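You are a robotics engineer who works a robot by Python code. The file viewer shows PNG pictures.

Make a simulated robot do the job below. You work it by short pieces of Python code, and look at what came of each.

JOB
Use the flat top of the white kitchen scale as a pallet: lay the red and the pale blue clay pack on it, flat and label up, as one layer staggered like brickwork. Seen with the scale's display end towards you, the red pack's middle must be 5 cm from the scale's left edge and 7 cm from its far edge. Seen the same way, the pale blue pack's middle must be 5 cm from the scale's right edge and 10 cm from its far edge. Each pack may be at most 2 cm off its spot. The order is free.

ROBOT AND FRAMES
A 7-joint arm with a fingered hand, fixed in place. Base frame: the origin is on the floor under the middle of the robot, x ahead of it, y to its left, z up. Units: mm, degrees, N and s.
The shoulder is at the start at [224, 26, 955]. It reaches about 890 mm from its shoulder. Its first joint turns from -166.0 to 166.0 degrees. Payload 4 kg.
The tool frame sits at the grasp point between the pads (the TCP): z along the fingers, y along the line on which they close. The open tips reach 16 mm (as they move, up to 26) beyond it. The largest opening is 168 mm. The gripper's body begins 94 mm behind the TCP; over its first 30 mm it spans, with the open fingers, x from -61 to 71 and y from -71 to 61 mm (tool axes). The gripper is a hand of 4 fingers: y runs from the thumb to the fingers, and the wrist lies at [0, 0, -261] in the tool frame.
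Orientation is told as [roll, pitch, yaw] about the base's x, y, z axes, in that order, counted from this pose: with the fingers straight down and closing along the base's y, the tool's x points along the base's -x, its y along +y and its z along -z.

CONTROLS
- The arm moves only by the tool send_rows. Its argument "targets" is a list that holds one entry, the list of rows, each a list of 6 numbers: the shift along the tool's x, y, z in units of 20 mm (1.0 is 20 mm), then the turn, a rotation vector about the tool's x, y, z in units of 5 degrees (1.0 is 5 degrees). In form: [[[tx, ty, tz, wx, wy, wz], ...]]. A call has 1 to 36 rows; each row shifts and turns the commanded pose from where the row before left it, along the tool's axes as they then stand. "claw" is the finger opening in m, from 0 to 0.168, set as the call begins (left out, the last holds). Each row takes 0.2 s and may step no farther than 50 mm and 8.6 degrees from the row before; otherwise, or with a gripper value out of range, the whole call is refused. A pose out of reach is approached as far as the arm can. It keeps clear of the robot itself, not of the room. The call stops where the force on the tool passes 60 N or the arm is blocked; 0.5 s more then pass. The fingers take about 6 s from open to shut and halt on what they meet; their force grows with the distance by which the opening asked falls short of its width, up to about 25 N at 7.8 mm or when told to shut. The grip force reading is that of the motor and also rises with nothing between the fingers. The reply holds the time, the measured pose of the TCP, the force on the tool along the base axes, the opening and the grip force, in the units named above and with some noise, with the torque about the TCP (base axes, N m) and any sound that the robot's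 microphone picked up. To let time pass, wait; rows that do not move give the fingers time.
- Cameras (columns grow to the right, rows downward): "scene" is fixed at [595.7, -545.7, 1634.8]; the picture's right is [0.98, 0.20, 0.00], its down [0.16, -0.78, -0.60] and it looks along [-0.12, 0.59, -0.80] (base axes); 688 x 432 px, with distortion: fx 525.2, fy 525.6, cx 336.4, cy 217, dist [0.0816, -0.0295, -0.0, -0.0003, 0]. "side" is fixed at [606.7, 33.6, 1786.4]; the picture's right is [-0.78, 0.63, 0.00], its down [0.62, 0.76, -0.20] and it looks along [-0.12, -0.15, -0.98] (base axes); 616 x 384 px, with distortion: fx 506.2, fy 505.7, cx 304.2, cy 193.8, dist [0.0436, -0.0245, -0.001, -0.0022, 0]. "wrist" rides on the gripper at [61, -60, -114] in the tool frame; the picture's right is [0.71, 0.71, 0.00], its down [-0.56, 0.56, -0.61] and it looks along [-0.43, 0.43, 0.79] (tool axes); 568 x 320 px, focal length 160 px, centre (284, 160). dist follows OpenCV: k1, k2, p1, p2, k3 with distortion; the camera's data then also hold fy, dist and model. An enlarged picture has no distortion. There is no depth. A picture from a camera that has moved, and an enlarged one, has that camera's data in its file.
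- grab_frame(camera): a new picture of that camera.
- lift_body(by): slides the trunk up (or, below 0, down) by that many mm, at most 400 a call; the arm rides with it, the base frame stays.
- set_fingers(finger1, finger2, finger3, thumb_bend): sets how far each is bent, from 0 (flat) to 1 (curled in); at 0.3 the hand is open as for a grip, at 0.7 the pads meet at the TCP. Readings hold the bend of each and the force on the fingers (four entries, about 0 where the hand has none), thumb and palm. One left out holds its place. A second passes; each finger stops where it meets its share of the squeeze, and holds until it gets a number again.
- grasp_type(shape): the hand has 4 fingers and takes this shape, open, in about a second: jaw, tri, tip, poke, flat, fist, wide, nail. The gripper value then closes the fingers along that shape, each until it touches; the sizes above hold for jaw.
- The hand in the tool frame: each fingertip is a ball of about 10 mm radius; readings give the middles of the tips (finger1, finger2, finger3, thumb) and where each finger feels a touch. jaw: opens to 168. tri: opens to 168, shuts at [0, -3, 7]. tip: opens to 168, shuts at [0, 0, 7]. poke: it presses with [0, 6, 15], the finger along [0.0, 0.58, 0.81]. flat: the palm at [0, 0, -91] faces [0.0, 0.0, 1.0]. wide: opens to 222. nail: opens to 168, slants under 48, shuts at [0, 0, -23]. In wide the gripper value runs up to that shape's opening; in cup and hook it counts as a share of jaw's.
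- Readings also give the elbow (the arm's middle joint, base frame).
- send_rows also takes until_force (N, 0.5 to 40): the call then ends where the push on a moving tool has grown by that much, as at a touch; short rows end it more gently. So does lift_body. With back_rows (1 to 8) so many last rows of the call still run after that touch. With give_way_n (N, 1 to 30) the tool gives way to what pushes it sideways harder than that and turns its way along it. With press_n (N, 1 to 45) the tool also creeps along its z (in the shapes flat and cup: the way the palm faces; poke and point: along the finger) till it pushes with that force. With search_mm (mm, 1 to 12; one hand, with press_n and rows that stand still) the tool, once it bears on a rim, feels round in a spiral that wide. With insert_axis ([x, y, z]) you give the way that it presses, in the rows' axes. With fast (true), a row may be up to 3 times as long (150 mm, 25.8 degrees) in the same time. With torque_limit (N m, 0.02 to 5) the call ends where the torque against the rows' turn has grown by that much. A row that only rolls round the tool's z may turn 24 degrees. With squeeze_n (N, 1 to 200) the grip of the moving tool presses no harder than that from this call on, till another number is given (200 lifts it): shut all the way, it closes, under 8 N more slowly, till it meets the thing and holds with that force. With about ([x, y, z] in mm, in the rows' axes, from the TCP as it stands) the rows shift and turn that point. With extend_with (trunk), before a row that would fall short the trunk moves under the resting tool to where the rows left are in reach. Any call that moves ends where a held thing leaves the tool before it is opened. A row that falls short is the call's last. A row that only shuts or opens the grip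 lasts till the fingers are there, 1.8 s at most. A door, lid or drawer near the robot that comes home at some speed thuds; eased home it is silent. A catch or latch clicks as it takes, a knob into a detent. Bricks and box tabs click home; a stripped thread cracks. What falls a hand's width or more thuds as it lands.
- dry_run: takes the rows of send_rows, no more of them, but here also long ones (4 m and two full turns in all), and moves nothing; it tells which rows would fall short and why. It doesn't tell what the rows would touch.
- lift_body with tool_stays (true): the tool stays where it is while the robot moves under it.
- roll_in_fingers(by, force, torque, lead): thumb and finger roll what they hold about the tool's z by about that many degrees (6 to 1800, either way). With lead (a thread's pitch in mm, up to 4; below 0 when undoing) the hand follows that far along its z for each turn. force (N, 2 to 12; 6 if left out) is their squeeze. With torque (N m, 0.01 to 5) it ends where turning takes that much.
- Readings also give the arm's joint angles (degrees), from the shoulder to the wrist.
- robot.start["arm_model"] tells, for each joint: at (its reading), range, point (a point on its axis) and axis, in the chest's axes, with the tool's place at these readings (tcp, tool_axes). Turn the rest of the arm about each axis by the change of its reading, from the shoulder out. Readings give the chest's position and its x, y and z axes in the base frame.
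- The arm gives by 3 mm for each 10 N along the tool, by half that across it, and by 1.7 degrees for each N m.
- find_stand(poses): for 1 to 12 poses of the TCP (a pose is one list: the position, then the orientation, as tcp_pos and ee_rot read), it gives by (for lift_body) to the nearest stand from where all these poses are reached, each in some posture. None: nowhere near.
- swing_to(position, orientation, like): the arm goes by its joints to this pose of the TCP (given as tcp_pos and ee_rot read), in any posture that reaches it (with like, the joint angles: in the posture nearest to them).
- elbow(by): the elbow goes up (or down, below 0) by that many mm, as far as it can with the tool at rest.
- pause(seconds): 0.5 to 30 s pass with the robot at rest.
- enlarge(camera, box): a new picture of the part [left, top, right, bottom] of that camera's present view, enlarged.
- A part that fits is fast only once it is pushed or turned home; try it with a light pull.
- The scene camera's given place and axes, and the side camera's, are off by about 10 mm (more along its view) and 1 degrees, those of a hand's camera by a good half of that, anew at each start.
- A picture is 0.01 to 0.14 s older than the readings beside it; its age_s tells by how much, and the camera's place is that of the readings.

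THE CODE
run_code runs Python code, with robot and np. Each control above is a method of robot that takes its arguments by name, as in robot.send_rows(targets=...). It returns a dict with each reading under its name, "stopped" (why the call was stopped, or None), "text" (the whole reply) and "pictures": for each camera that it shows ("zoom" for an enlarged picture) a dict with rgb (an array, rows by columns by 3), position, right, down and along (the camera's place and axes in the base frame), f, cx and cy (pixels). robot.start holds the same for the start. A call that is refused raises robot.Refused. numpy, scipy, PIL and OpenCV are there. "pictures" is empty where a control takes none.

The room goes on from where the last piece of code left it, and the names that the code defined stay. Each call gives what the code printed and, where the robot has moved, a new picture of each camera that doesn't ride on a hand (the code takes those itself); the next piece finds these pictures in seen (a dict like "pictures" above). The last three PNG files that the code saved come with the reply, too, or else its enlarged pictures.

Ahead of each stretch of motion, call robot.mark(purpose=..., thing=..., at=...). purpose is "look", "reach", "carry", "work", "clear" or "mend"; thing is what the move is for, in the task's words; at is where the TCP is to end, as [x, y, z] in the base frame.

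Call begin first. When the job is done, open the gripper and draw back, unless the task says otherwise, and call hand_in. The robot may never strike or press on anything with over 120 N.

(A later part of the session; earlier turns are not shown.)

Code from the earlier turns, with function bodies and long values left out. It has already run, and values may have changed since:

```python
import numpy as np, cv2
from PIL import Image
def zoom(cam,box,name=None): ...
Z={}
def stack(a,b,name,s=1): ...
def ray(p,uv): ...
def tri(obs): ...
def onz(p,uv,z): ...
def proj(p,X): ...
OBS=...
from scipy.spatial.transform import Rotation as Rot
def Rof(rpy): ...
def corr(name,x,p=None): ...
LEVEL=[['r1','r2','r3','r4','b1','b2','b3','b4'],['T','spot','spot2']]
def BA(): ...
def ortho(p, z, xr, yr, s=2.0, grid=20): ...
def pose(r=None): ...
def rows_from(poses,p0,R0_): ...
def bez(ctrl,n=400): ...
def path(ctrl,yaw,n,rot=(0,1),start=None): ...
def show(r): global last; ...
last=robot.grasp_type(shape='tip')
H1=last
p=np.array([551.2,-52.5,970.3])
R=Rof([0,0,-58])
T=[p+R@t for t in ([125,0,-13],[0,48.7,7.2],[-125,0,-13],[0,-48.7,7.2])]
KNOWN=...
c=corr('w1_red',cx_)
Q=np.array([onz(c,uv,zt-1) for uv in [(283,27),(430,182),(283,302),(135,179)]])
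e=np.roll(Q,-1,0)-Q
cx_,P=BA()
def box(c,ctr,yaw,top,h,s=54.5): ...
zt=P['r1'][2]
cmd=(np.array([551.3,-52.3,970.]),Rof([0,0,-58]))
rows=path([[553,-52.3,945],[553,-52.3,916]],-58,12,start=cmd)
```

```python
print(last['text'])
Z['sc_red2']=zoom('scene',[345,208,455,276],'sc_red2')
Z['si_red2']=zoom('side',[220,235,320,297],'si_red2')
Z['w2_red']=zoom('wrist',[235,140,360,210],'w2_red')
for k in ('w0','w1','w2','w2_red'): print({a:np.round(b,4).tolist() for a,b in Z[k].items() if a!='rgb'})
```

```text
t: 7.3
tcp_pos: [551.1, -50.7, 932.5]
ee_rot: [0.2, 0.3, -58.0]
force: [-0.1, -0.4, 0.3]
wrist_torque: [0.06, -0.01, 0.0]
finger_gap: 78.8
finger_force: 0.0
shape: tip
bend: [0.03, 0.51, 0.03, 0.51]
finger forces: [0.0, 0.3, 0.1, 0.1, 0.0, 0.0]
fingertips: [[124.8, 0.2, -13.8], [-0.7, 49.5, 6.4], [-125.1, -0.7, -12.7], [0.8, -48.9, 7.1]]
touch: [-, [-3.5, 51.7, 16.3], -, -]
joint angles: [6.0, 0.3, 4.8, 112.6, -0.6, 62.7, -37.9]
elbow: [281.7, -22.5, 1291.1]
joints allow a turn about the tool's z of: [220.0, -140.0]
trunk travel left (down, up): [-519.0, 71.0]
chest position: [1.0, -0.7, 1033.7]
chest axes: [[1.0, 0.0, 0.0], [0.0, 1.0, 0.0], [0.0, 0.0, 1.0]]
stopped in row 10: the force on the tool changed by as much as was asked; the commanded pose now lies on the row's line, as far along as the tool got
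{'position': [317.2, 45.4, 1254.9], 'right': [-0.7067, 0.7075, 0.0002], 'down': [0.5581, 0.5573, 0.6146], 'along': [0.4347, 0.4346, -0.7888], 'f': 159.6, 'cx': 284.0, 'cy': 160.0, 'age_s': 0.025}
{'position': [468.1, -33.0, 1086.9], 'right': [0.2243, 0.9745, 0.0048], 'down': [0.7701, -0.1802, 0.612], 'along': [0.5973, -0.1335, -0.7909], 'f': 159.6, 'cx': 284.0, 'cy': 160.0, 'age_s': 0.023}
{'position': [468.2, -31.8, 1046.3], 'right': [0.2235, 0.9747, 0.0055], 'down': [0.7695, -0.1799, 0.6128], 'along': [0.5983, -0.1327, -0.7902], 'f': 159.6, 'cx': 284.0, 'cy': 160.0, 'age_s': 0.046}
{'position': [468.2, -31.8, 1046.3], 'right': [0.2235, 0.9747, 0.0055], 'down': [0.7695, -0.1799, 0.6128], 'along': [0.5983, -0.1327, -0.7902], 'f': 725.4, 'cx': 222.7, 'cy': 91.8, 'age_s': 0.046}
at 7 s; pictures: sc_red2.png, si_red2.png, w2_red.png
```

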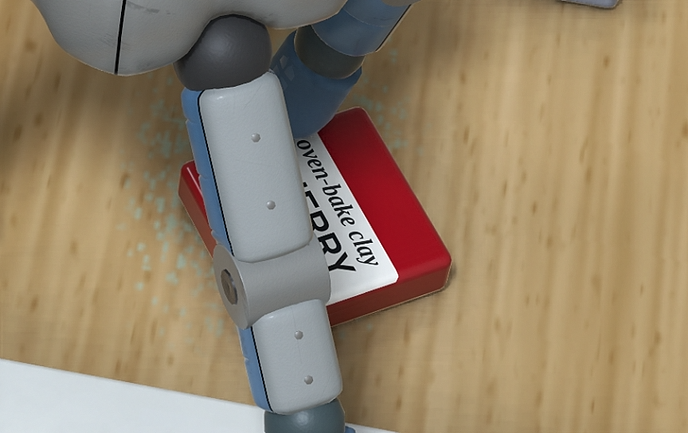

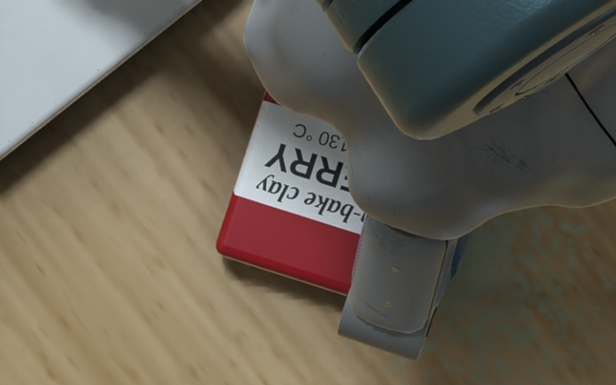

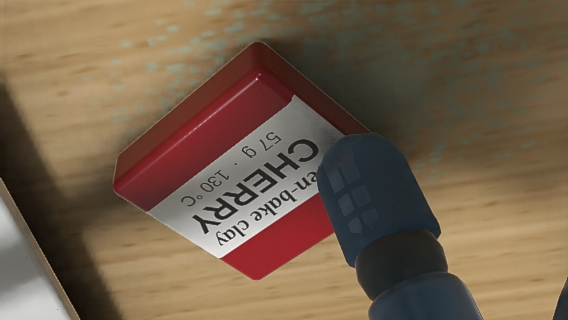

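```python
OBS['q1']=[('w2_red',(294,99)),]
OBS.pop('q1')
OBS['q3']=[('sc_red2',(398,277)),('si_red2',(236,193)),('w2_red',(219,259))]
OBS['q4']=[('si_red2',(266,101)),('w2_red',(147,212))]
LEVEL[0]+=['q3','q4']
cx_,P=BA()
zt=P['r1'][2]
print('q1',onz(corr('w2_red',cx_),(294,99),zt)-P['r1'],P['q3']-P['r3'],P['q4']-P['r4'])
d=((P['q3']-P['r3'])+(P['q4']-P['r4']))[:2]/2
ctr=np.array([553,-52.2])+d; print(ctr)
for n,f in (('sc_red2','a'),('si_red2','b'),('w2_red','c')):
    Image.fromarray(box(corr(n,cx_),ctr,32,zt,15)).save(f+'.png')
def fk(r):
    m=robot.start['arm_model']; p=np.array(m['tcp']);A=np.array(m['tool_axes']).T
    for i in range(6,-1,-1):
        Q=Rot.from_rotvec(np.array(m['axis'][i])*np.radians(r['joint angles'][i]-m['at'][i])).as_matrix()
        p=Q@(p-m['point'][i])+m['point'][i];A=Q@A
    return p+r['chest position']
for r in (robot.start,H1,last): print(fk(r),r['tcp_pos'])
```

```text
cost 15.371872261150644 131
[[0.13, 2.94, 2.93, -0.46, 0.64, -0.49], [2.13, -5.37, 24.8, 0.41, -0.35, 0.18], [0.89, 0.97, 3.83, 0.37, 0.3, -0.47]]
r1 [526.1 -38.  911.9] [0.9 0.9 1.8]
r2 [548.5 -24.4 912. ] [0.9 0.9 1.8]
r3 [576.3 -68.8 912. ] [1.  1.  1.8]
r4 [554.  -82.8 912. ] [1.  0.9 1.8]
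b1 [635.3  95.9 912.2] [1.2 1.2 1.8]
b2 [661.1  96.2 911.9] [1.3 1.2 1.8]
b3 [661.   43.4 912. ] [1.3 1.2 1.8]
b4 [634.9  43.6 911.9] [1.2 1.1 1.8]
T [ 523.5 -253.8  915.3] [1.2 1.3 2. ]
spot [ 597.3 -151.7  915.3] [1.1 1.  1.9]
spot2 [ 527.1 -159.1  915.3] [1. 1. 2.]
q3 [627.6 -67.  911.9] [1.1 1.  1.8]
q4 [605.6 -81.3 911.9] [1.2 1.1 1.8]
q1 [49.8  1.   0. ] [51.3  1.8 -0.1] [51.6  1.5 -0.1]
[604.4 -50.6]
[ 378.4  103.8 1138.7] [377.8, 105.1, 1138.1]
[551.6 -52.9 971.6] [551.8, -51.0, 972.9]
[552.4 -52.1 931.4] [551.1, -50.7, 932.5]
at 7 s; pictures: a.png, b.png, c.png
```

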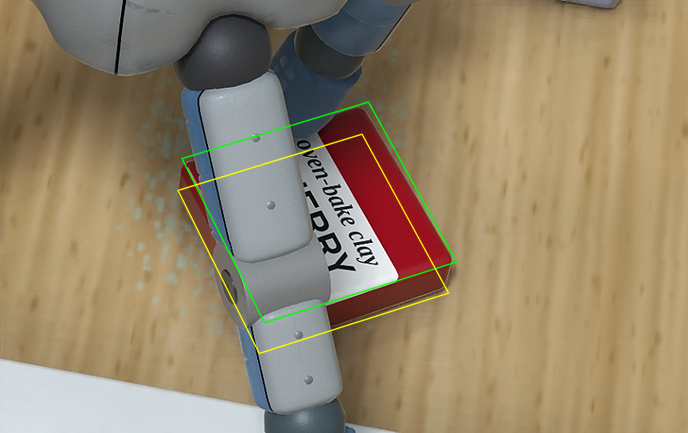

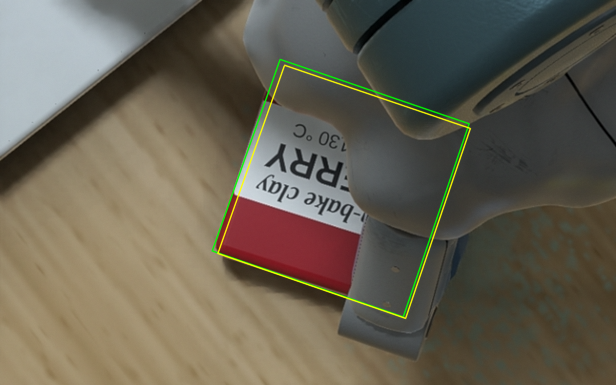

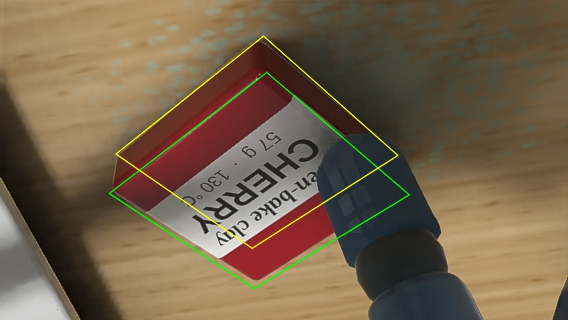

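```python
robot.mark(purpose='mend',thing='red clay pack',at=[604.2,-50.7,919.5])
cmd=(np.array([551.8,-51.4,931.5]),Rof([0,0,-58]))
rows=path([[552,-51.4,955],[604.2,-50.7,960],[604.2,-50.7,936]],-57,7,start=cmd)
show(robot.send_rows(targets=[rows]))
cmd=(np.array([604.2,-50.7,936]),Rof([0,0,-57]))
print(fk(last))
Z['w3_red']=zoom('wrist',[190,85,380,192],'w3_red'); print(Z['w3_red']['position'])
Image.fromarray(box(corr('w3_red',cx_),(604.2,-50.7),33,zt,15)).save('a.png')
Z['sc_h3']=zoom('scene',[325,215,475,310],'sc_h3')
```

```text
len 71 max step 14.93473743152111 0.21282798833819372
stopped None
t 9.1
tcp_pos [604.7, -52.3, 935.4]
ee_rot [-0.1, -0.1, -56.8]
force [-0.4, -0.2, 0.4]
finger_gap 79.2
finger_force 0.0
finger forces [0.0, 0.1, 0.0, 0.0, 0.0, 0.0]
fingertips [[124.8, 0.2, -13.8], [-0.7, 49.5, 6.4], [-125.1, -0.7, -12.7], [0.8, -48.9, 7.1]]
joint angles [5.6, -0.4, 15.4, 98.1, 0.3, 66.5, -38.6]
[606.  -52.4 935.1]
[ 521.7  -33.3 1050.7]
at 9 s; pictures: scene, side, w3_red.png, a.png, sc_h3.png
```

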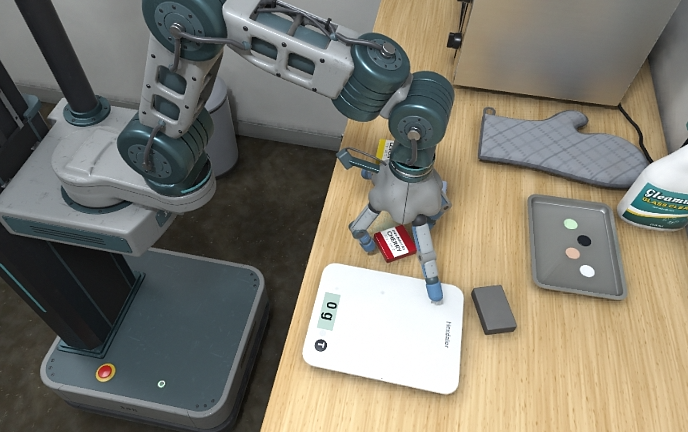

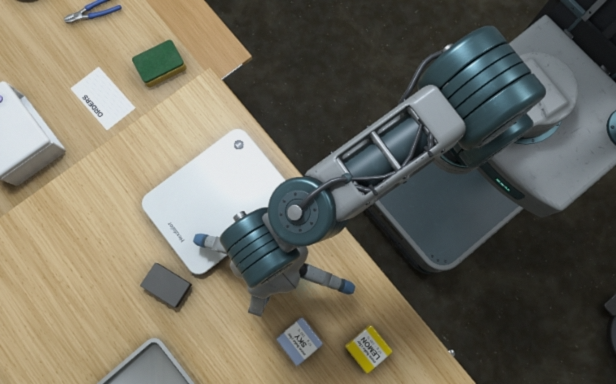

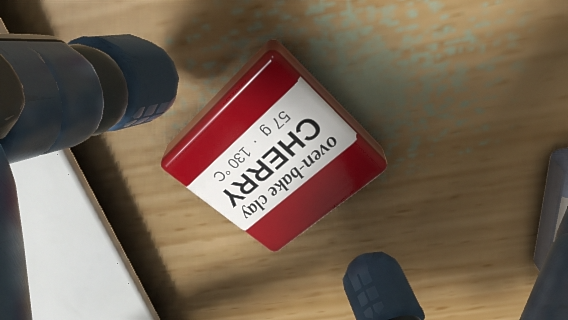

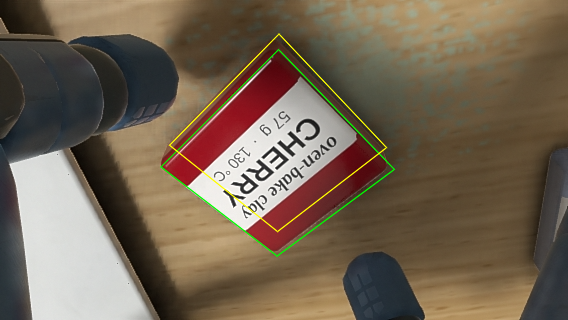

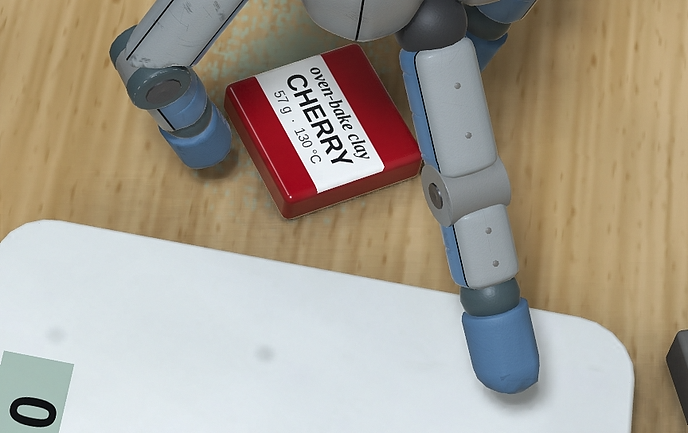

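```python
c=corr('w3_red',cx_)
Q=np.array([onz(c,uv,zt) for uv in [(300,79),(356,138),(246,231),(186,186)]]); print(Q.mean(0), 'label mid minus pack mid', (P['r1']+P['r2']+P['r3']+P['r4'])/4-[553,-52.2,zt])
robot.mark(purpose='reach',thing='red clay pack',at=[604.2,-50.7,918])
rows=path([[604.2,-50.7,918]],-57,6,start=cmd)
show(robot.send_rows(targets=[rows],until_force=2))
cmd=(np.array([604.2,-50.7,918]),Rof([0,0,-57]))
print(fk(last),last.get('touch'))
Z['w4_red']=zoom('wrist',[190,85,380,192],'w4_red'); print(Z['w4_red']['position'])
Z['sc_h4']=zoom('scene',[305,215,485,335],'sc_h4')
```

```text
[602.  -53.  911.9] label mid minus pack mid [-1.8 -1.3  0.1]
len 18 max step 4.333333333333371 0.0
stopped None
t 10.5
tcp_pos [604.0, -51.9, 919.4]
ee_rot [-0.1, -0.1, -56.8]
force [0.4, -0.5, 0.6]
finger_gap 79.2
finger_force 0.1
finger forces [0.0, 0.0, 0.0, 0.0, 0.0, 0.0]
fingertips [[124.8, 0.2, -13.8], [-0.7, 49.5, 6.4], [-125.1, -0.7, -12.7], [0.8, -48.9, 7.1]]
joint angles [5.7, -0.4, 16.3, 100.1, 0.3, 63.5, -38.6]
[605.5 -53.4 919.6] None
[ 520.2  -34.1 1034.1]
at 11 s; pictures: scene, side, w4_red.png, sc_h4.png
```

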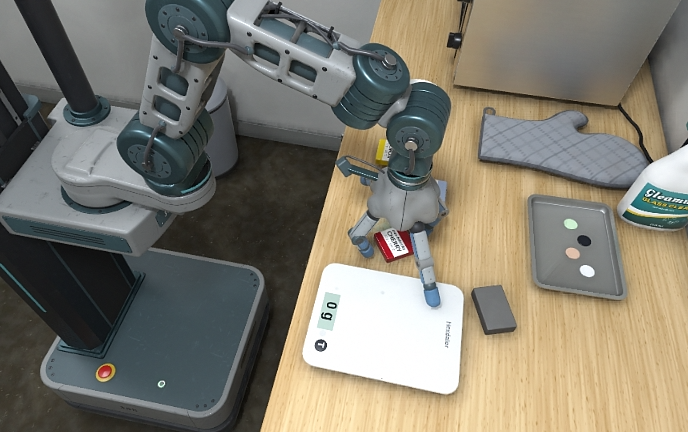

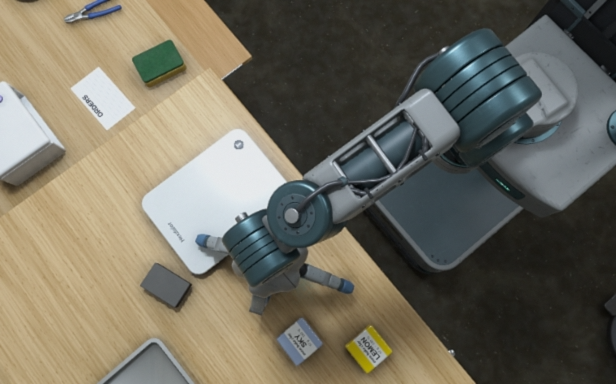

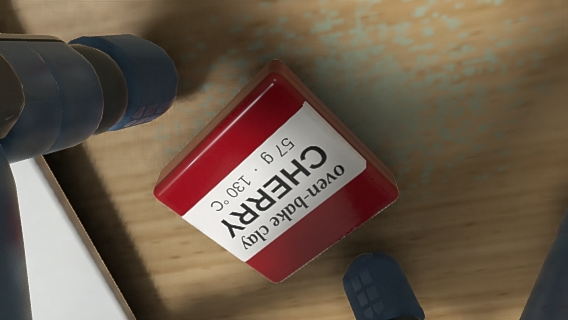

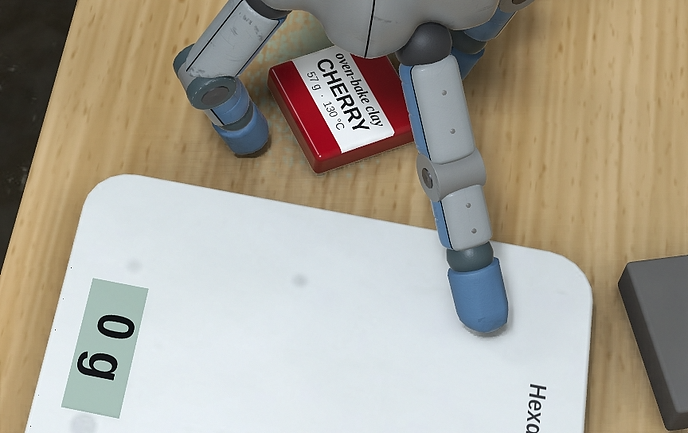

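```python
show(robot.send_rows(targets=[[[0]*6]],claw=0.0,squeeze_n=8))
print(fk(last),last.get('touch'))
Z['w5_red']=zoom('wrist',[190,85,380,192],'w5_red'); print(Z['w5_red']['position'])
Z['sc_h5']=zoom('scene',[335,210,455,290],'sc_h5')
```

```text
stopped None
t 12.5
tcp_pos [604.7, -52.2, 919.8]
ee_rot [0.0, -0.2, -57.0]
force [1.2, -1.0, 0.6]
finger_gap 52.8
finger_force 8.3
finger forces [0.1, 6.4, 1.3, 0.0, 6.5, 0.0]
fingertips [[113.1, 0.5, -5.0], [-0.2, 35.5, 6.2], [-115.4, -0.1, -6.2], [0.3, -34.1, 5.9]]
joint angles [5.6, -0.4, 16.2, 100.3, 0.4, 63.4, -38.6]
[605.  -52.8 919.3] [None, [-0.6, 28.0, 6.8], [-115.2, -0.3, 2.2], [-0.5, -27.0, 5.3]]
[ 519.6  -32.8 1034.1]
at 12 s; pictures: scene, side, w5_red.png, sc_h5.png
```

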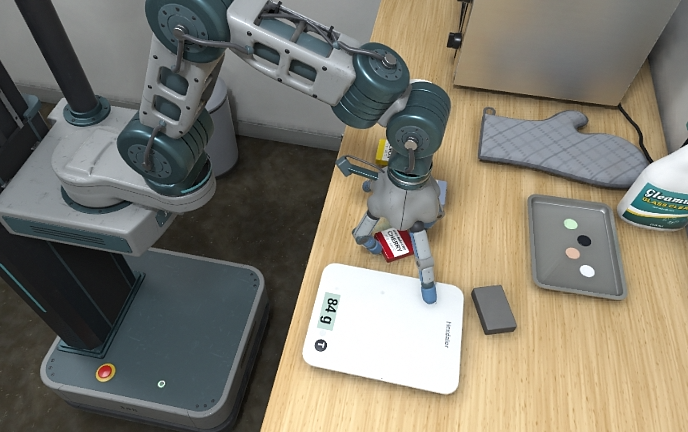

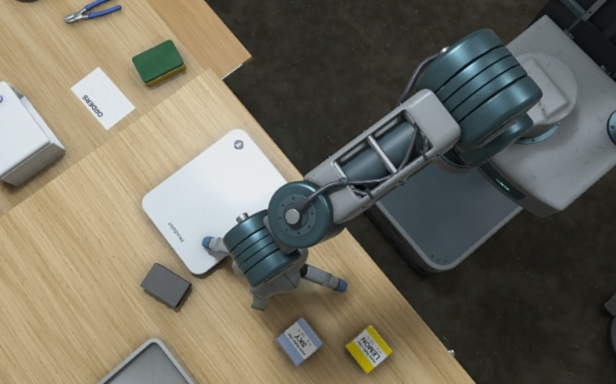

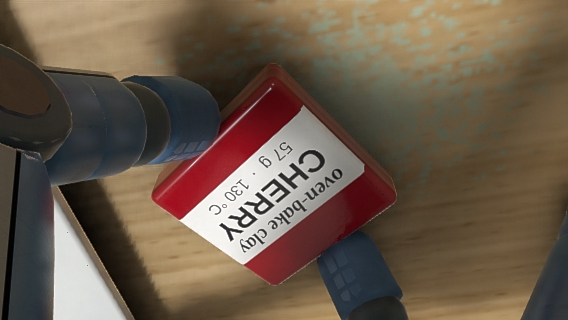

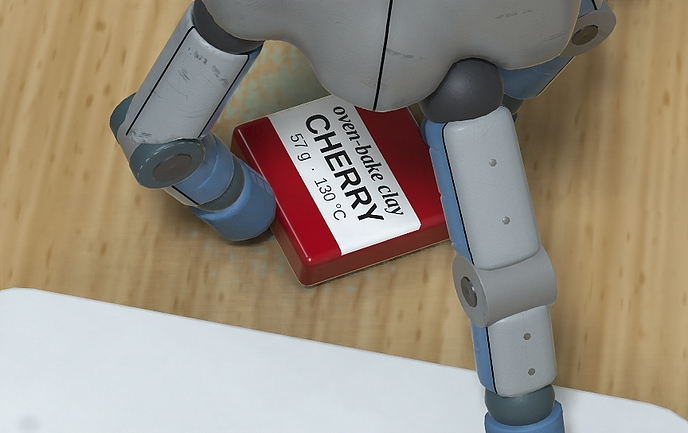

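```python
def edges(c,z):
    xr,yr=(470,760),(-310,-90);s=4
    im=ortho(c,z,xr,yr,s,grid=0).astype(float)
    m=((im[...,2]>im[...,0]-12)&(im[...,2]>140)).astype(np.uint8)
    cs,_=cv2.findContours(m,cv2.RETR_EXTERNAL,cv2.CHAIN_APPROX_NONE); k=max(cs,key=cv2.contourArea)
    B=cv2.boxPoints(cv2.minAreaRect(k)); return np.c_[xr[1]-B[:,1]/s,yr[1]-B[:,0]/s]
print(edges(corr('sc_scale',cx_),915),edges(corr('si_scale',cx_),915))
robot.mark(purpose='carry',thing='red clay pack',at=[649,-165.3,937])
rows=path([[604.2,-50.7,975],[604.2,-50.7,985],[649,-165.3,990],[649,-165.3,952]],-90,13,rot=(0.2,0.95),start=cmd)
show(robot.send_rows(targets=[rows]))
cmd=(np.array([649,-165.3,952]),Rof([0,0,-90]))
print(fk(last),last.get('touch'))
Z['w6']=robot.grab_frame(camera='wrist')['pictures']['wrist']; Image.fromarray(Z['w6']['rgb']).save('w6.png')
Z['w6_red']=zoom('wrist',[190,85,380,192],'w6_red'); print(Z['w6_red']['position'])
Z['sc_h6']=zoom('scene',[290,230,530,400],'sc_h6')
```

```text
[[ 500.  -114.8]
 [ 719.5 -115.3]
 [ 719.  -285.1]
 [ 499.5 -284.5]] [[ 500.4 -114.9]
 [ 719.4 -116. ]
 [ 718.5 -284.7]
 [ 499.5 -283.6]]
len 176 max step 20.296968476252324 5.0589875082182765
stopped None
t 15.5
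tcp_pos [650.1, -166.5, 951.7]
ee_rot [-0.1, 0.0, -90.0]
force [0.0, -0.3, 0.4]
finger_gap 52.8
finger_force 7.7
finger forces [0.1, 6.4, 0.0, 0.0, 6.5, 0.1]
fingertips [[98.0, 0.4, 4.6], [-0.2, 35.5, 6.2], [-97.0, 0.2, 5.3], [0.3, -34.1, 5.9]]
joint angles [10.4, 7.3, 29.8, 73.5, 0.0, 76.8, -17.8]
[ 651.3 -166.8  951.9] [None, [0.3, 29.2, 5.8], None, [0.0, -26.6, 6.6]]
[ 590.2 -106.2 1065.9]
at 15 s; pictures: scene, side, w6.png, w6_red.png, sc_h6.png
```

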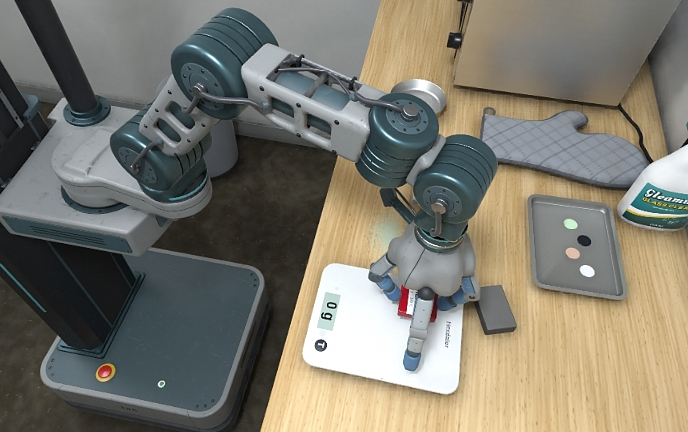

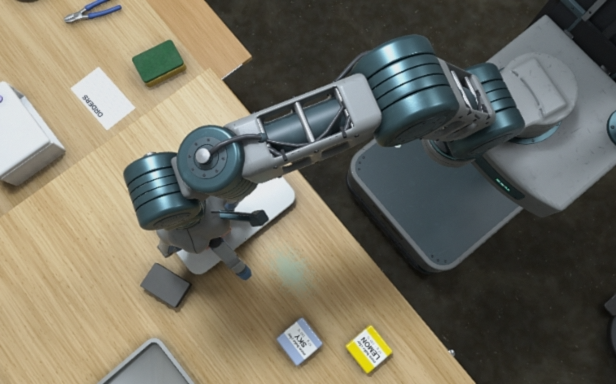

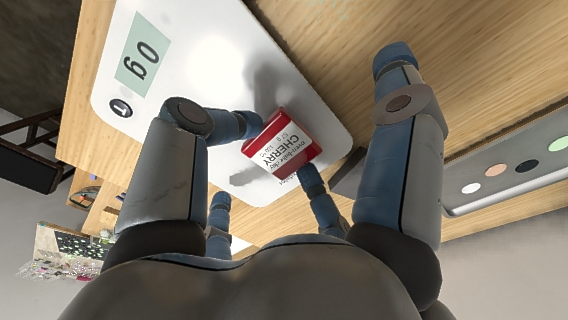

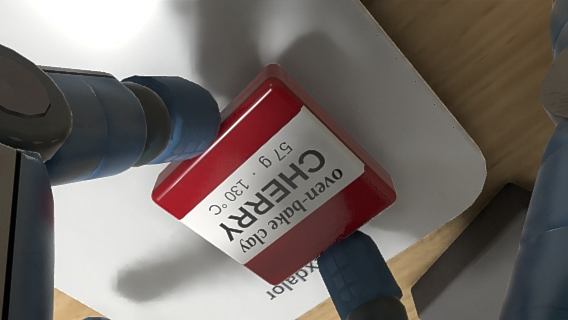

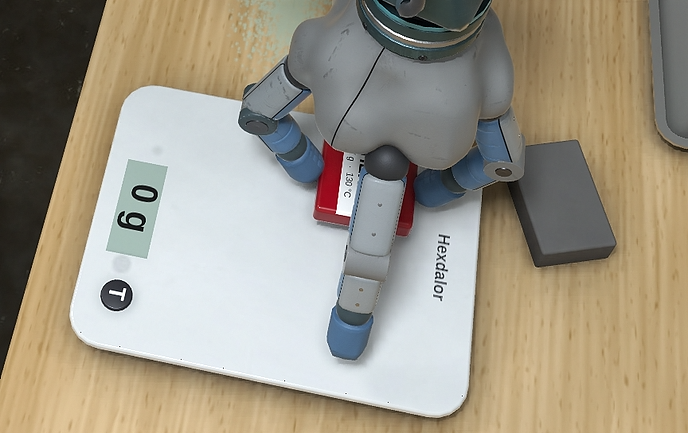

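```python
c=corr('w6_red',cx_)
Q=np.array([onz(c,uv,zt+32) for uv in [(303,107),(364,171),(244,264),(180,220)]]); print(Q.mean(0)+[2.2,0,0]); e=np.roll(Q,-1,0)-Q; print(np.linalg.norm(e,axis=1),np.degrees(np.arctan2(e[:,1],e[:,0])))
rows=path([[648.5,-164.8,934]],-90,8,start=cmd)
show(robot.send_rows(targets=[rows],until_force=1.5))
print(fk(last),last.get('touch'))
Z['w7_red']=zoom('wrist',[190,85,380,192],'w7_red'); print(Z['w7_red']['position'])
Z['sc_h7']=zoom('scene',[290,230,530,400],'sc_h7')
```

```text
[ 649.9 -166.8  943.9]
[26.8 51.5 26.6 53. ] [  -1.7  -89.7 -178.5   90.5]
len 18 max step 3.307236430189983 0.0
stopped stopped in row 8: the force on the tool changed by as much as was asked; the commanded pose now lies on the row's line, as far along as the tool got
t 17.8
tcp_pos [650.6, -166.4, 936.4]
ee_rot [0.0, 0.0, -89.9]
force [0.3, 0.5, 1.1]
finger_gap 53.1
finger_force 7.7
finger forces [0.1, 7.4, 0.0, 0.0, 7.3, 0.0]
fingertips [[98.0, 0.4, 4.6], [-0.2, 35.5, 6.2], [-97.0, 0.2, 5.3], [0.3, -34.1, 5.9]]
joint angles [10.2, 7.5, 30.2, 76.0, 0.0, 73.8, -17.9]
[ 651.2 -166.3  936.3] [None, [0.1, 27.8, 6.3], None, [-0.3, -26.9, 6.2]]
[ 590.1 -105.1 1052.8]
at 18 s; pictures: scene, side, w7_red.png, sc_h7.png
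```

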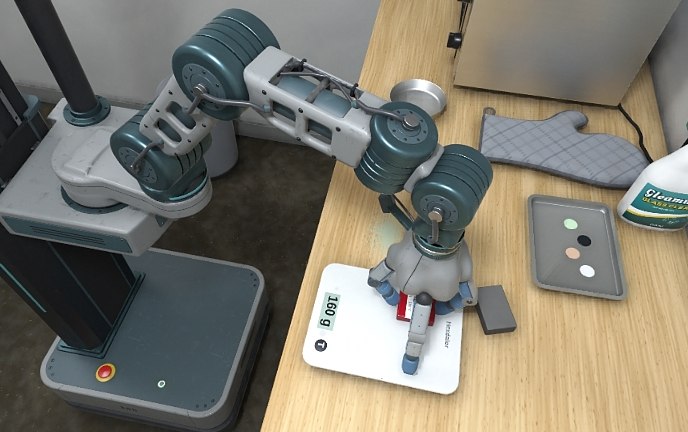

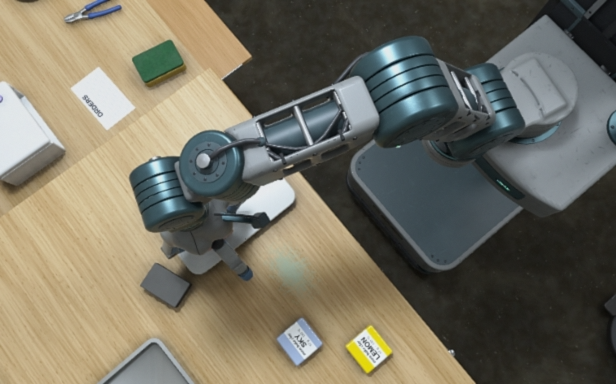

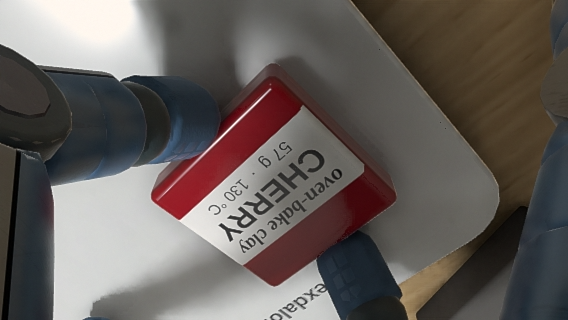

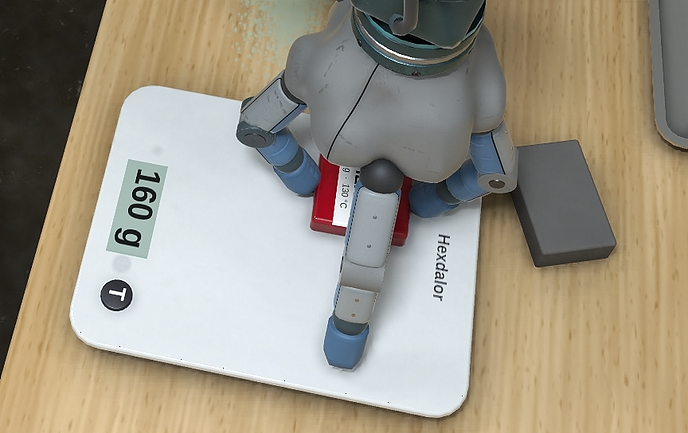

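```python
robot.mark(purpose='clear',thing='red clay pack',at=[650,-166,936])
show(robot.send_rows(targets=[[[0]*6]],claw=0.078))
assert last['finger_gap']>70
cmd=(np.array([648.6,-164.9,936.3]),Rof([0,0,-90]))
robot.mark(purpose='reach',thing='pale blue clay pack',at=[650,70,919])
rows=path([[648.6,-164.9,1000],[648.6,-164.9,1005],[650,70,1010],[650,70,945]],-90,14,start=cmd)
show(robot.send_rows(targets=[rows]))
cmd=(np.array([650,70,945.]),Rof([0,0,-90]))
print(fk(last),last.get('touch'))
Z['w8']=zoom('wrist',[190,85,380,192],'w8'); print(Z['w8']['position'])
Image.fromarray(box(corr('w8',cx_),(650.1,69.7),0,zt,15)).save('a.png')
Z['sc_h8']=zoom('scene',[290,230,530,400],'sc_h8')
```

```text
stopped None
t 19.1
tcp_pos [650.6, -166.4, 936.1]
ee_rot [-0.1, 0.0, -89.9]
force [-0.4, 0.3, -0.5]
finger_gap 78.9
finger_force 0.1
finger forces [0.1, 0.0, 0.1, 0.1, 0.0, 0.1]
fingertips [[123.0, 0.5, -12.3], [-0.7, 48.7, 5.8], [-121.6, 0.1, -10.4], [-0.5, -48.0, 6.1]]
joint angles [10.2, 7.5, 30.3, 76.0, 0.1, 73.8, -17.9]
len 293 max step 31.190935605592898 0.0
stopped None
t 22.2
tcp_pos [650.7, 69.6, 945.6]
ee_rot [-0.1, 0.0, -89.9]
force [0.0, -0.5, -0.3]
finger_gap 79.3
finger_force 0.0
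finger forces [0.0, 0.0, 0.0, 0.0, 0.0, 0.0]
fingertips [[124.1, 0.8, -11.7], [-0.7, 48.7, 5.8], [-124.2, 0.1, -11.8], [-0.5, -48.0, 6.1]]
joint angles [-7.5, 1.0, 25.5, 81.4, 0.0, 73.2, 6.3]
[652.1  69.6 945.5] None
[ 591.   130.9 1060.2]
at 22 s; pictures: scene, side, w8.png, a.png, sc_h8.png
```

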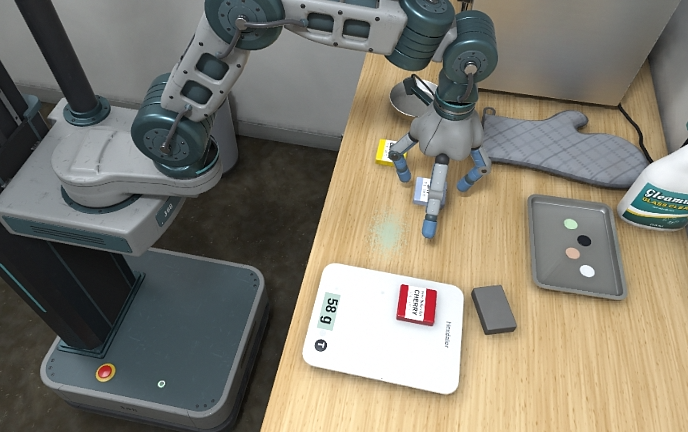

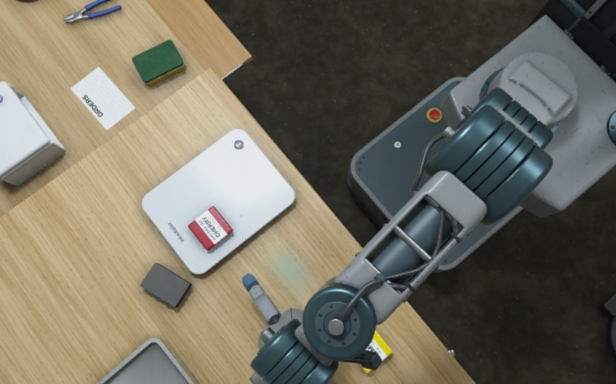

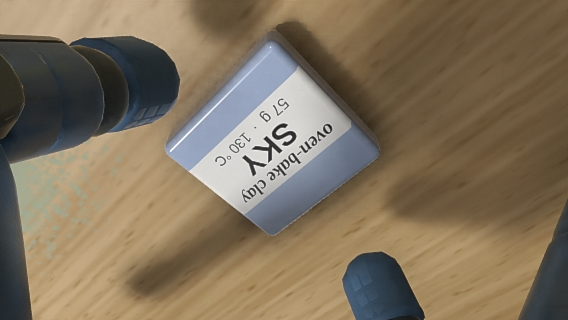

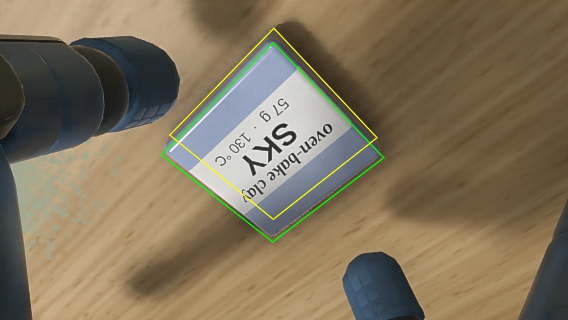

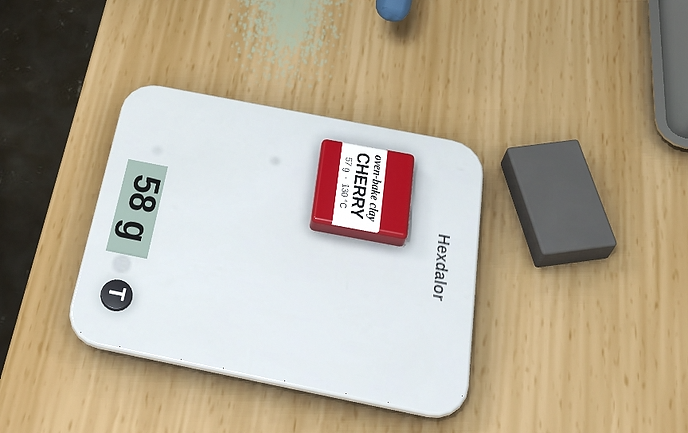

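```python
rows=path([[649.3,70.2,918]],-90,7,start=cmd)
show(robot.send_rows(targets=[rows],until_force=2))
cmd=(np.array([649.3,70.2,918]),Rof([0,0,-90]))
Z['w9']=zoom('wrist',[190,85,380,192],'w9')
# confirm that the label is still between the tips before closing
patch=Z['w9']['rgb'][140:220,235:315].reshape(-1,3).astype(float); med=np.median(patch,0); print(med)
if last['stopped'] is None and med[2]>0.85*med[0]:
    show(robot.send_rows(targets=[[[0]*6]],claw=0.049,squeeze_n=8))
    print(fk(last),last.get('touch'),last['bend'])
    Z['w10']=zoom('wrist',[190,85,380,192],'w10')
```

```text
len 27 max step 5.748444172898313 0.0
stopped None
t 24.4
tcp_pos [649.7, 68.5, 918.3]
ee_rot [-0.1, 0.0, -89.9]
force [-0.5, 0.6, -0.2]
finger_gap 79.3
finger_force 0.1
finger forces [0.0, 0.1, 0.0, 0.0, 0.0, 0.0]
fingertips [[124.1, 0.8, -11.7], [-0.7, 48.7, 5.8], [-124.2, 0.1, -11.8], [-0.5, -48.0, 6.1]]
joint angles [-7.5, 1.1, 26.6, 85.5, 0.0, 68.1, 6.3]
[179.  177.5 187. ]
stopped None
t 25.9
tcp_pos [649.6, 68.4, 918.5]
ee_rot [-0.1, 0.0, -89.9]
force [-0.5, -0.1, 1.2]
finger_gap 51.5
finger_force 7.8
finger forces [0.1, 6.8, 0.0, 0.0, 7.0, 0.0]
fingertips [[110.5, 0.6, -1.8], [-0.2, 35.0, 7.0], [-111.8, 0.2, -3.6], [-0.8, -33.6, 5.6]]
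joint angles [-7.5, 1.1, 26.5, 85.5, 0.0, 68.1, 6.3]
[650.6  68.7 917.8] [None, [0.0, 27.6, 5.4], None, [0.8, -26.7, 5.8]] [0.16, 0.58, 0.16, 0.58]
at 26 s; pictures: scene, side, w9.png, w10.png
```

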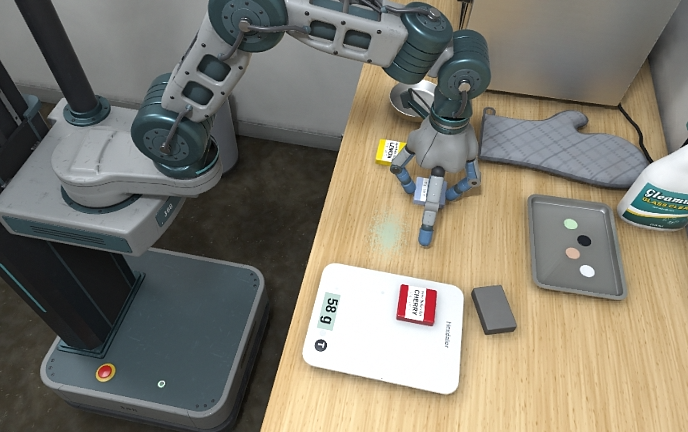

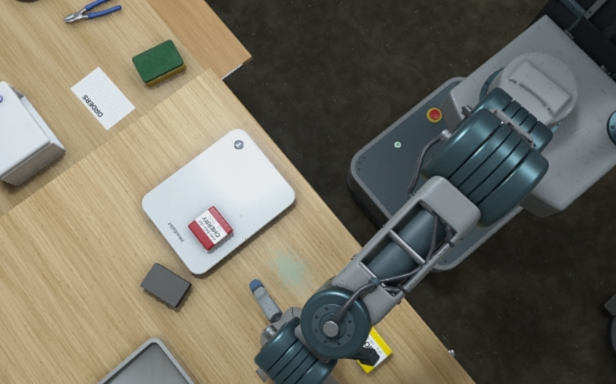

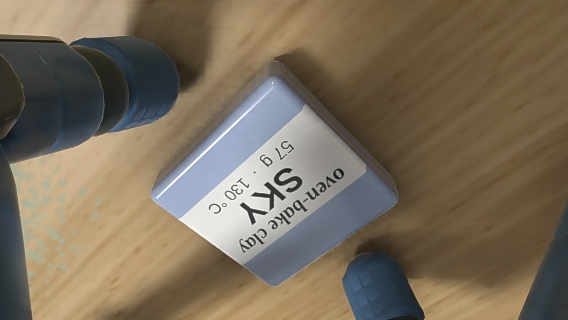

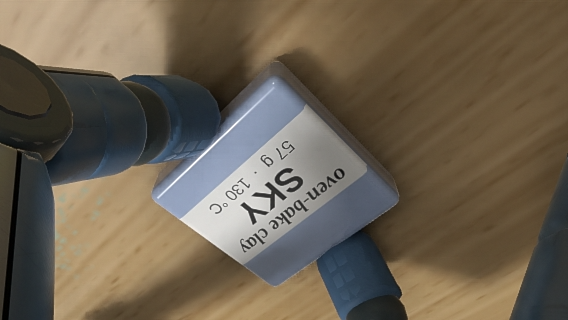

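```python
robot.mark(purpose='carry',thing='pale blue clay pack',at=[619.2,-234.6,936])
show(robot.set_fingers(finger1=0.0))
print(last.get('touch'),last['bend'],last['shape'])
Z['w11']=zoom('wrist',[190,85,380,192],'w11')
Z['si_r']=zoom('side',[130,110,340,290])
Image.fromarray(ortho(corr('si_r',cx_),930,(470,760),(-310,0))).save('a.png')
```

```text
stopped None
t 26.9
tcp_pos [649.7, 68.4, 918.4]
ee_rot [-0.1, 0.0, -89.9]
force [0.3, -0.5, 0.0]
finger_gap 101.4
finger_force 6.7
finger forces [0.0, 7.0, 0.1, 0.0, 7.0, 0.0]
fingertips [[110.5, 0.6, -1.8], [-0.2, 34.5, 5.2], [-105.1, -0.1, 1.2], [-0.8, -33.6, 5.6]]
joint angles [-7.5, 1.1, 26.5, 85.5, 0.0, 68.0, 6.3]
[None, [0.0, 28.6, 5.7], None, [0.6, -27.9, 6.2]] [0.16, 0.58, 0.21, 0.58] fingers
at 27 s; pictures: scene, side, w11.png, a.png
```

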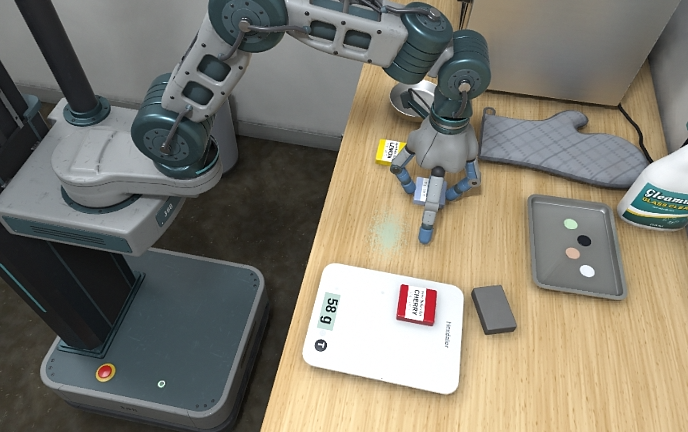

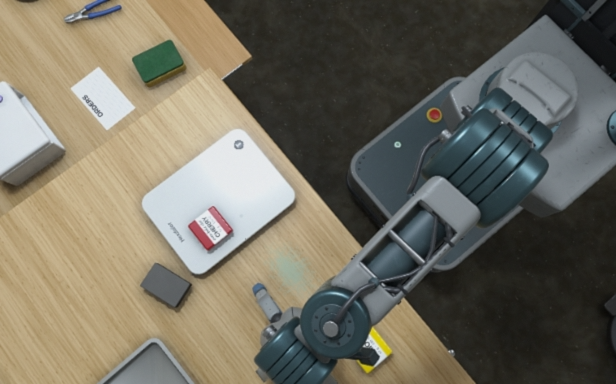

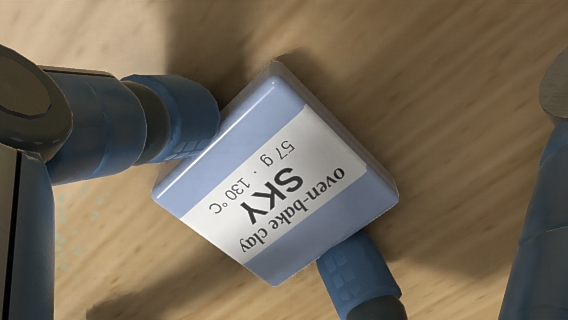

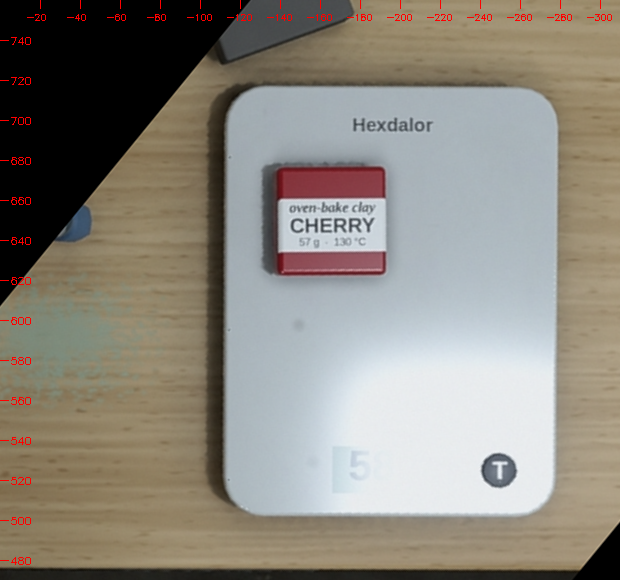

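```python
rows=path([[649.3,70.2,995],[649.3,70.2,1005],[618.5,-234,1020],[618.5,-234,1000],[618.5,-234,958]],-90,16,start=cmd)
show(robot.send_rows(targets=[rows]))
cmd=(np.array([618.5,-234,958.]),Rof([0,0,-90]))
print(fk(last),last.get('touch'),last['bend'],last['shape'])
Z['w12']=robot.grab_frame(camera='wrist')['pictures']['wrist']; Image.fromarray(Z['w12']['rgb']).save('w12.png')
Z['w12z']=zoom('wrist',[190,85,380,192],'w12z'); print(Z['w12z']['position'])
Z['si_h12']=zoom('side',[130,150,300,290],'si_h12')
```

```text
len 377 max step 35.1726162174402 0.0
stopped None
t 30.5
tcp_pos [621.0, -235.3, 959.3]
ee_rot [-0.1, 0.0, -89.9]
force [0.7, 0.5, -1.7]
finger_gap 101.6
finger_force 6.9
finger forces [0.1, 6.8, 0.0, 0.0, 6.8, 0.0]
fingertips [[110.5, 0.6, -1.8], [-0.2, 34.5, 5.2], [-105.1, -0.1, 1.2], [-0.8, -33.6, 5.6]]
joint angles [16.7, 8.3, 28.5, 74.3, 0.1, 77.4, -25.2]
[ 621.6 -235.9  958. ] [None, [-0.8, 27.9, 6.2], None, [0.0, -27.1, 6.3]] [0.15, 0.58, 0.21, 0.58] fingers
[ 561.3 -173.9 1073.8]
at 30 s; pictures: scene, side, w12.png, w12z.png, si_h12.png
```

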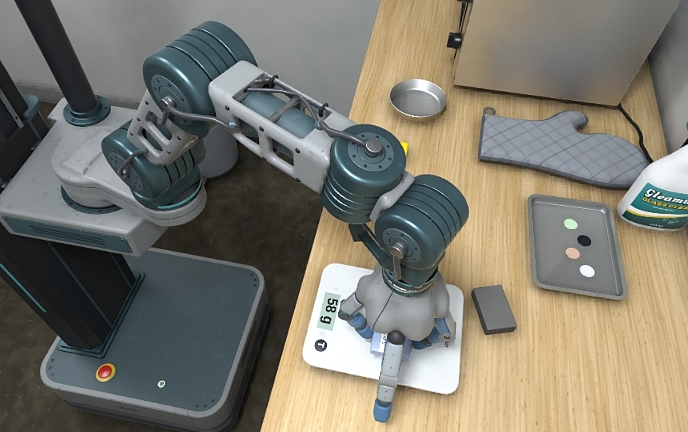

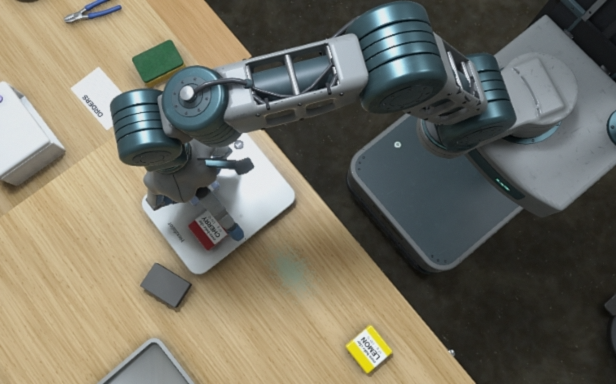

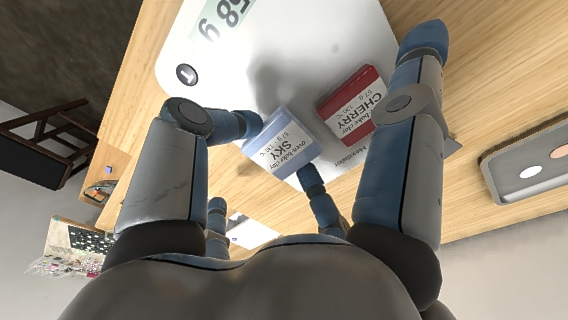

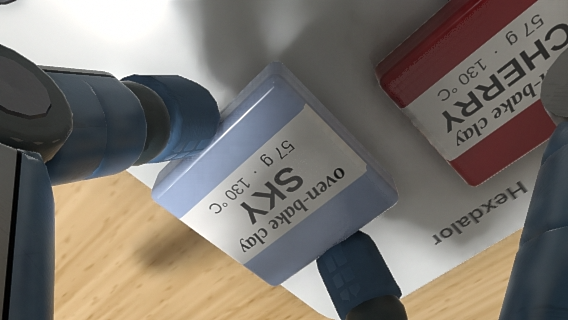

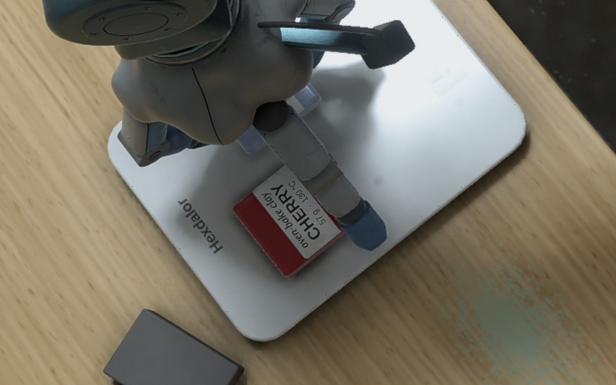

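```python
rows=path([[616.5,-233.5,950],[616.5,-233.5,933]],-90,9,start=cmd)
show(robot.send_rows(targets=[rows],until_force=1.5))
print(fk(last),last.get('touch'),last['bend'],last['shape'])
Z['w13']=robot.grab_frame(camera='wrist')['pictures']['wrist']; Image.fromarray(Z['w13']['rgb']).save('w13.png')
Z['sc_h13']=zoom('scene',[290,260,530,425],'sc_h13')
Z['si_h13']=zoom('side',[130,150,300,290],'si_h13')
```

```text
len 25 max step 4.172715244639014 0.0
stopped stopped in row 9: the force on the tool changed by as much as was asked; the commanded pose now lies on the row's line, as far along as the tool got
t 32.8
tcp_pos [617.0, -233.3, 936.1]
ee_rot [-0.1, 0.0, -89.9]
force [-0.2, -0.4, 1.1]
finger_gap 101.7
finger_force 7.6
finger forces [0.1, 7.6, 0.0, 0.0, 7.3, 0.0]
fingertips [[110.5, 0.6, -1.8], [-0.2, 34.5, 5.2], [-105.1, -0.1, 1.2], [-0.8, -33.6, 5.6]]
joint angles [16.4, 8.8, 28.5, 78.9, 0.1, 72.7, -25.4]
[ 618.5 -235.3  935.1] [None, [-0.5, 27.5, 6.0], None, [0.1, -27.0, 6.4]] [0.15, 0.58, 0.21, 0.58] fingers
at 33 s; pictures: scene, side, w13.png, sc_h13.png, si_h13.png
```

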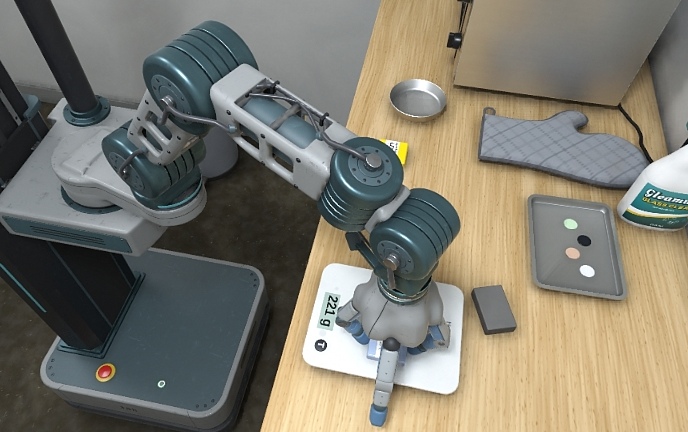

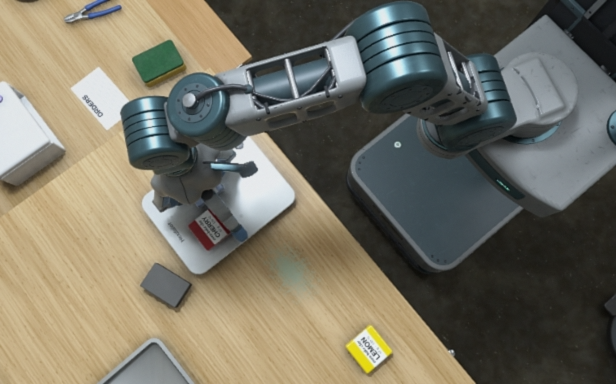

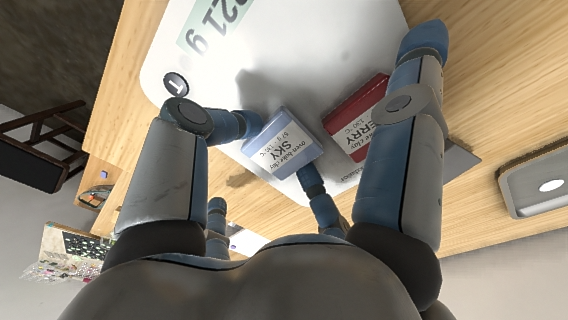

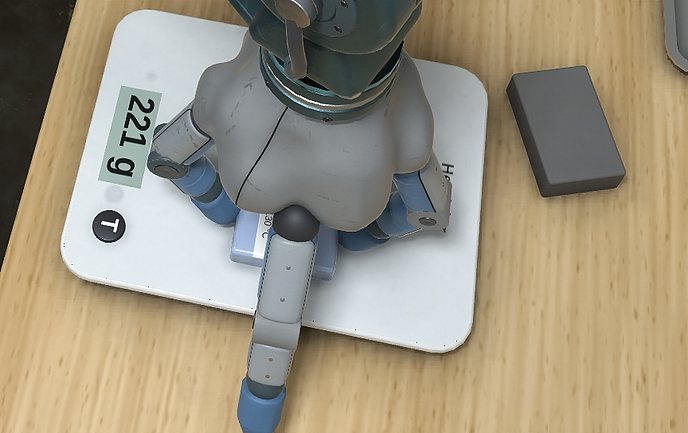

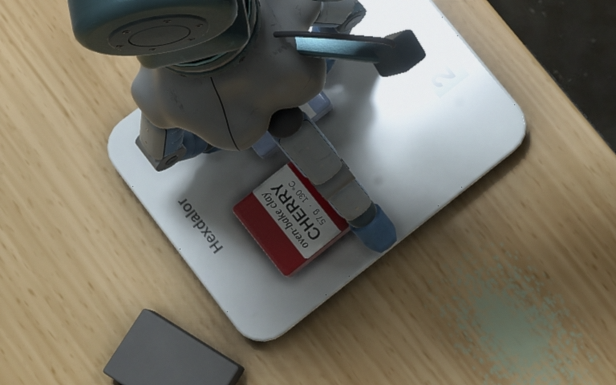

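```python
robot.mark(purpose='clear',thing='pale blue clay pack',at=[530,-80,1110])
show(robot.set_fingers(finger2=0.5,thumb_bend=0.5))
print(last.get('touch'),last['bend'],last['shape'])
Z['w14']=zoom('wrist',[190,85,380,192],'w14')
```

```text
stopped None
t 34.1
tcp_pos [617.1, -233.4, 935.8]
ee_rot [-0.1, 0.0, -89.9]
force [-0.7, -0.7, -0.5]
finger_gap 111.8
finger_force 0.1
finger forces [0.0, 0.1, 0.1, 0.0, 0.0, 0.0]
fingertips [[115.3, 0.1, -5.1], [0.5, 46.4, 6.7], [-105.1, -0.1, 1.2], [-0.1, -52.1, 6.6]]
joint angles [16.4, 8.8, 28.5, 78.9, 0.1, 72.7, -25.4]
None [0.12, 0.53, 0.21, 0.5] fingers
at 34 s; pictures: scene, side, w14.png
```

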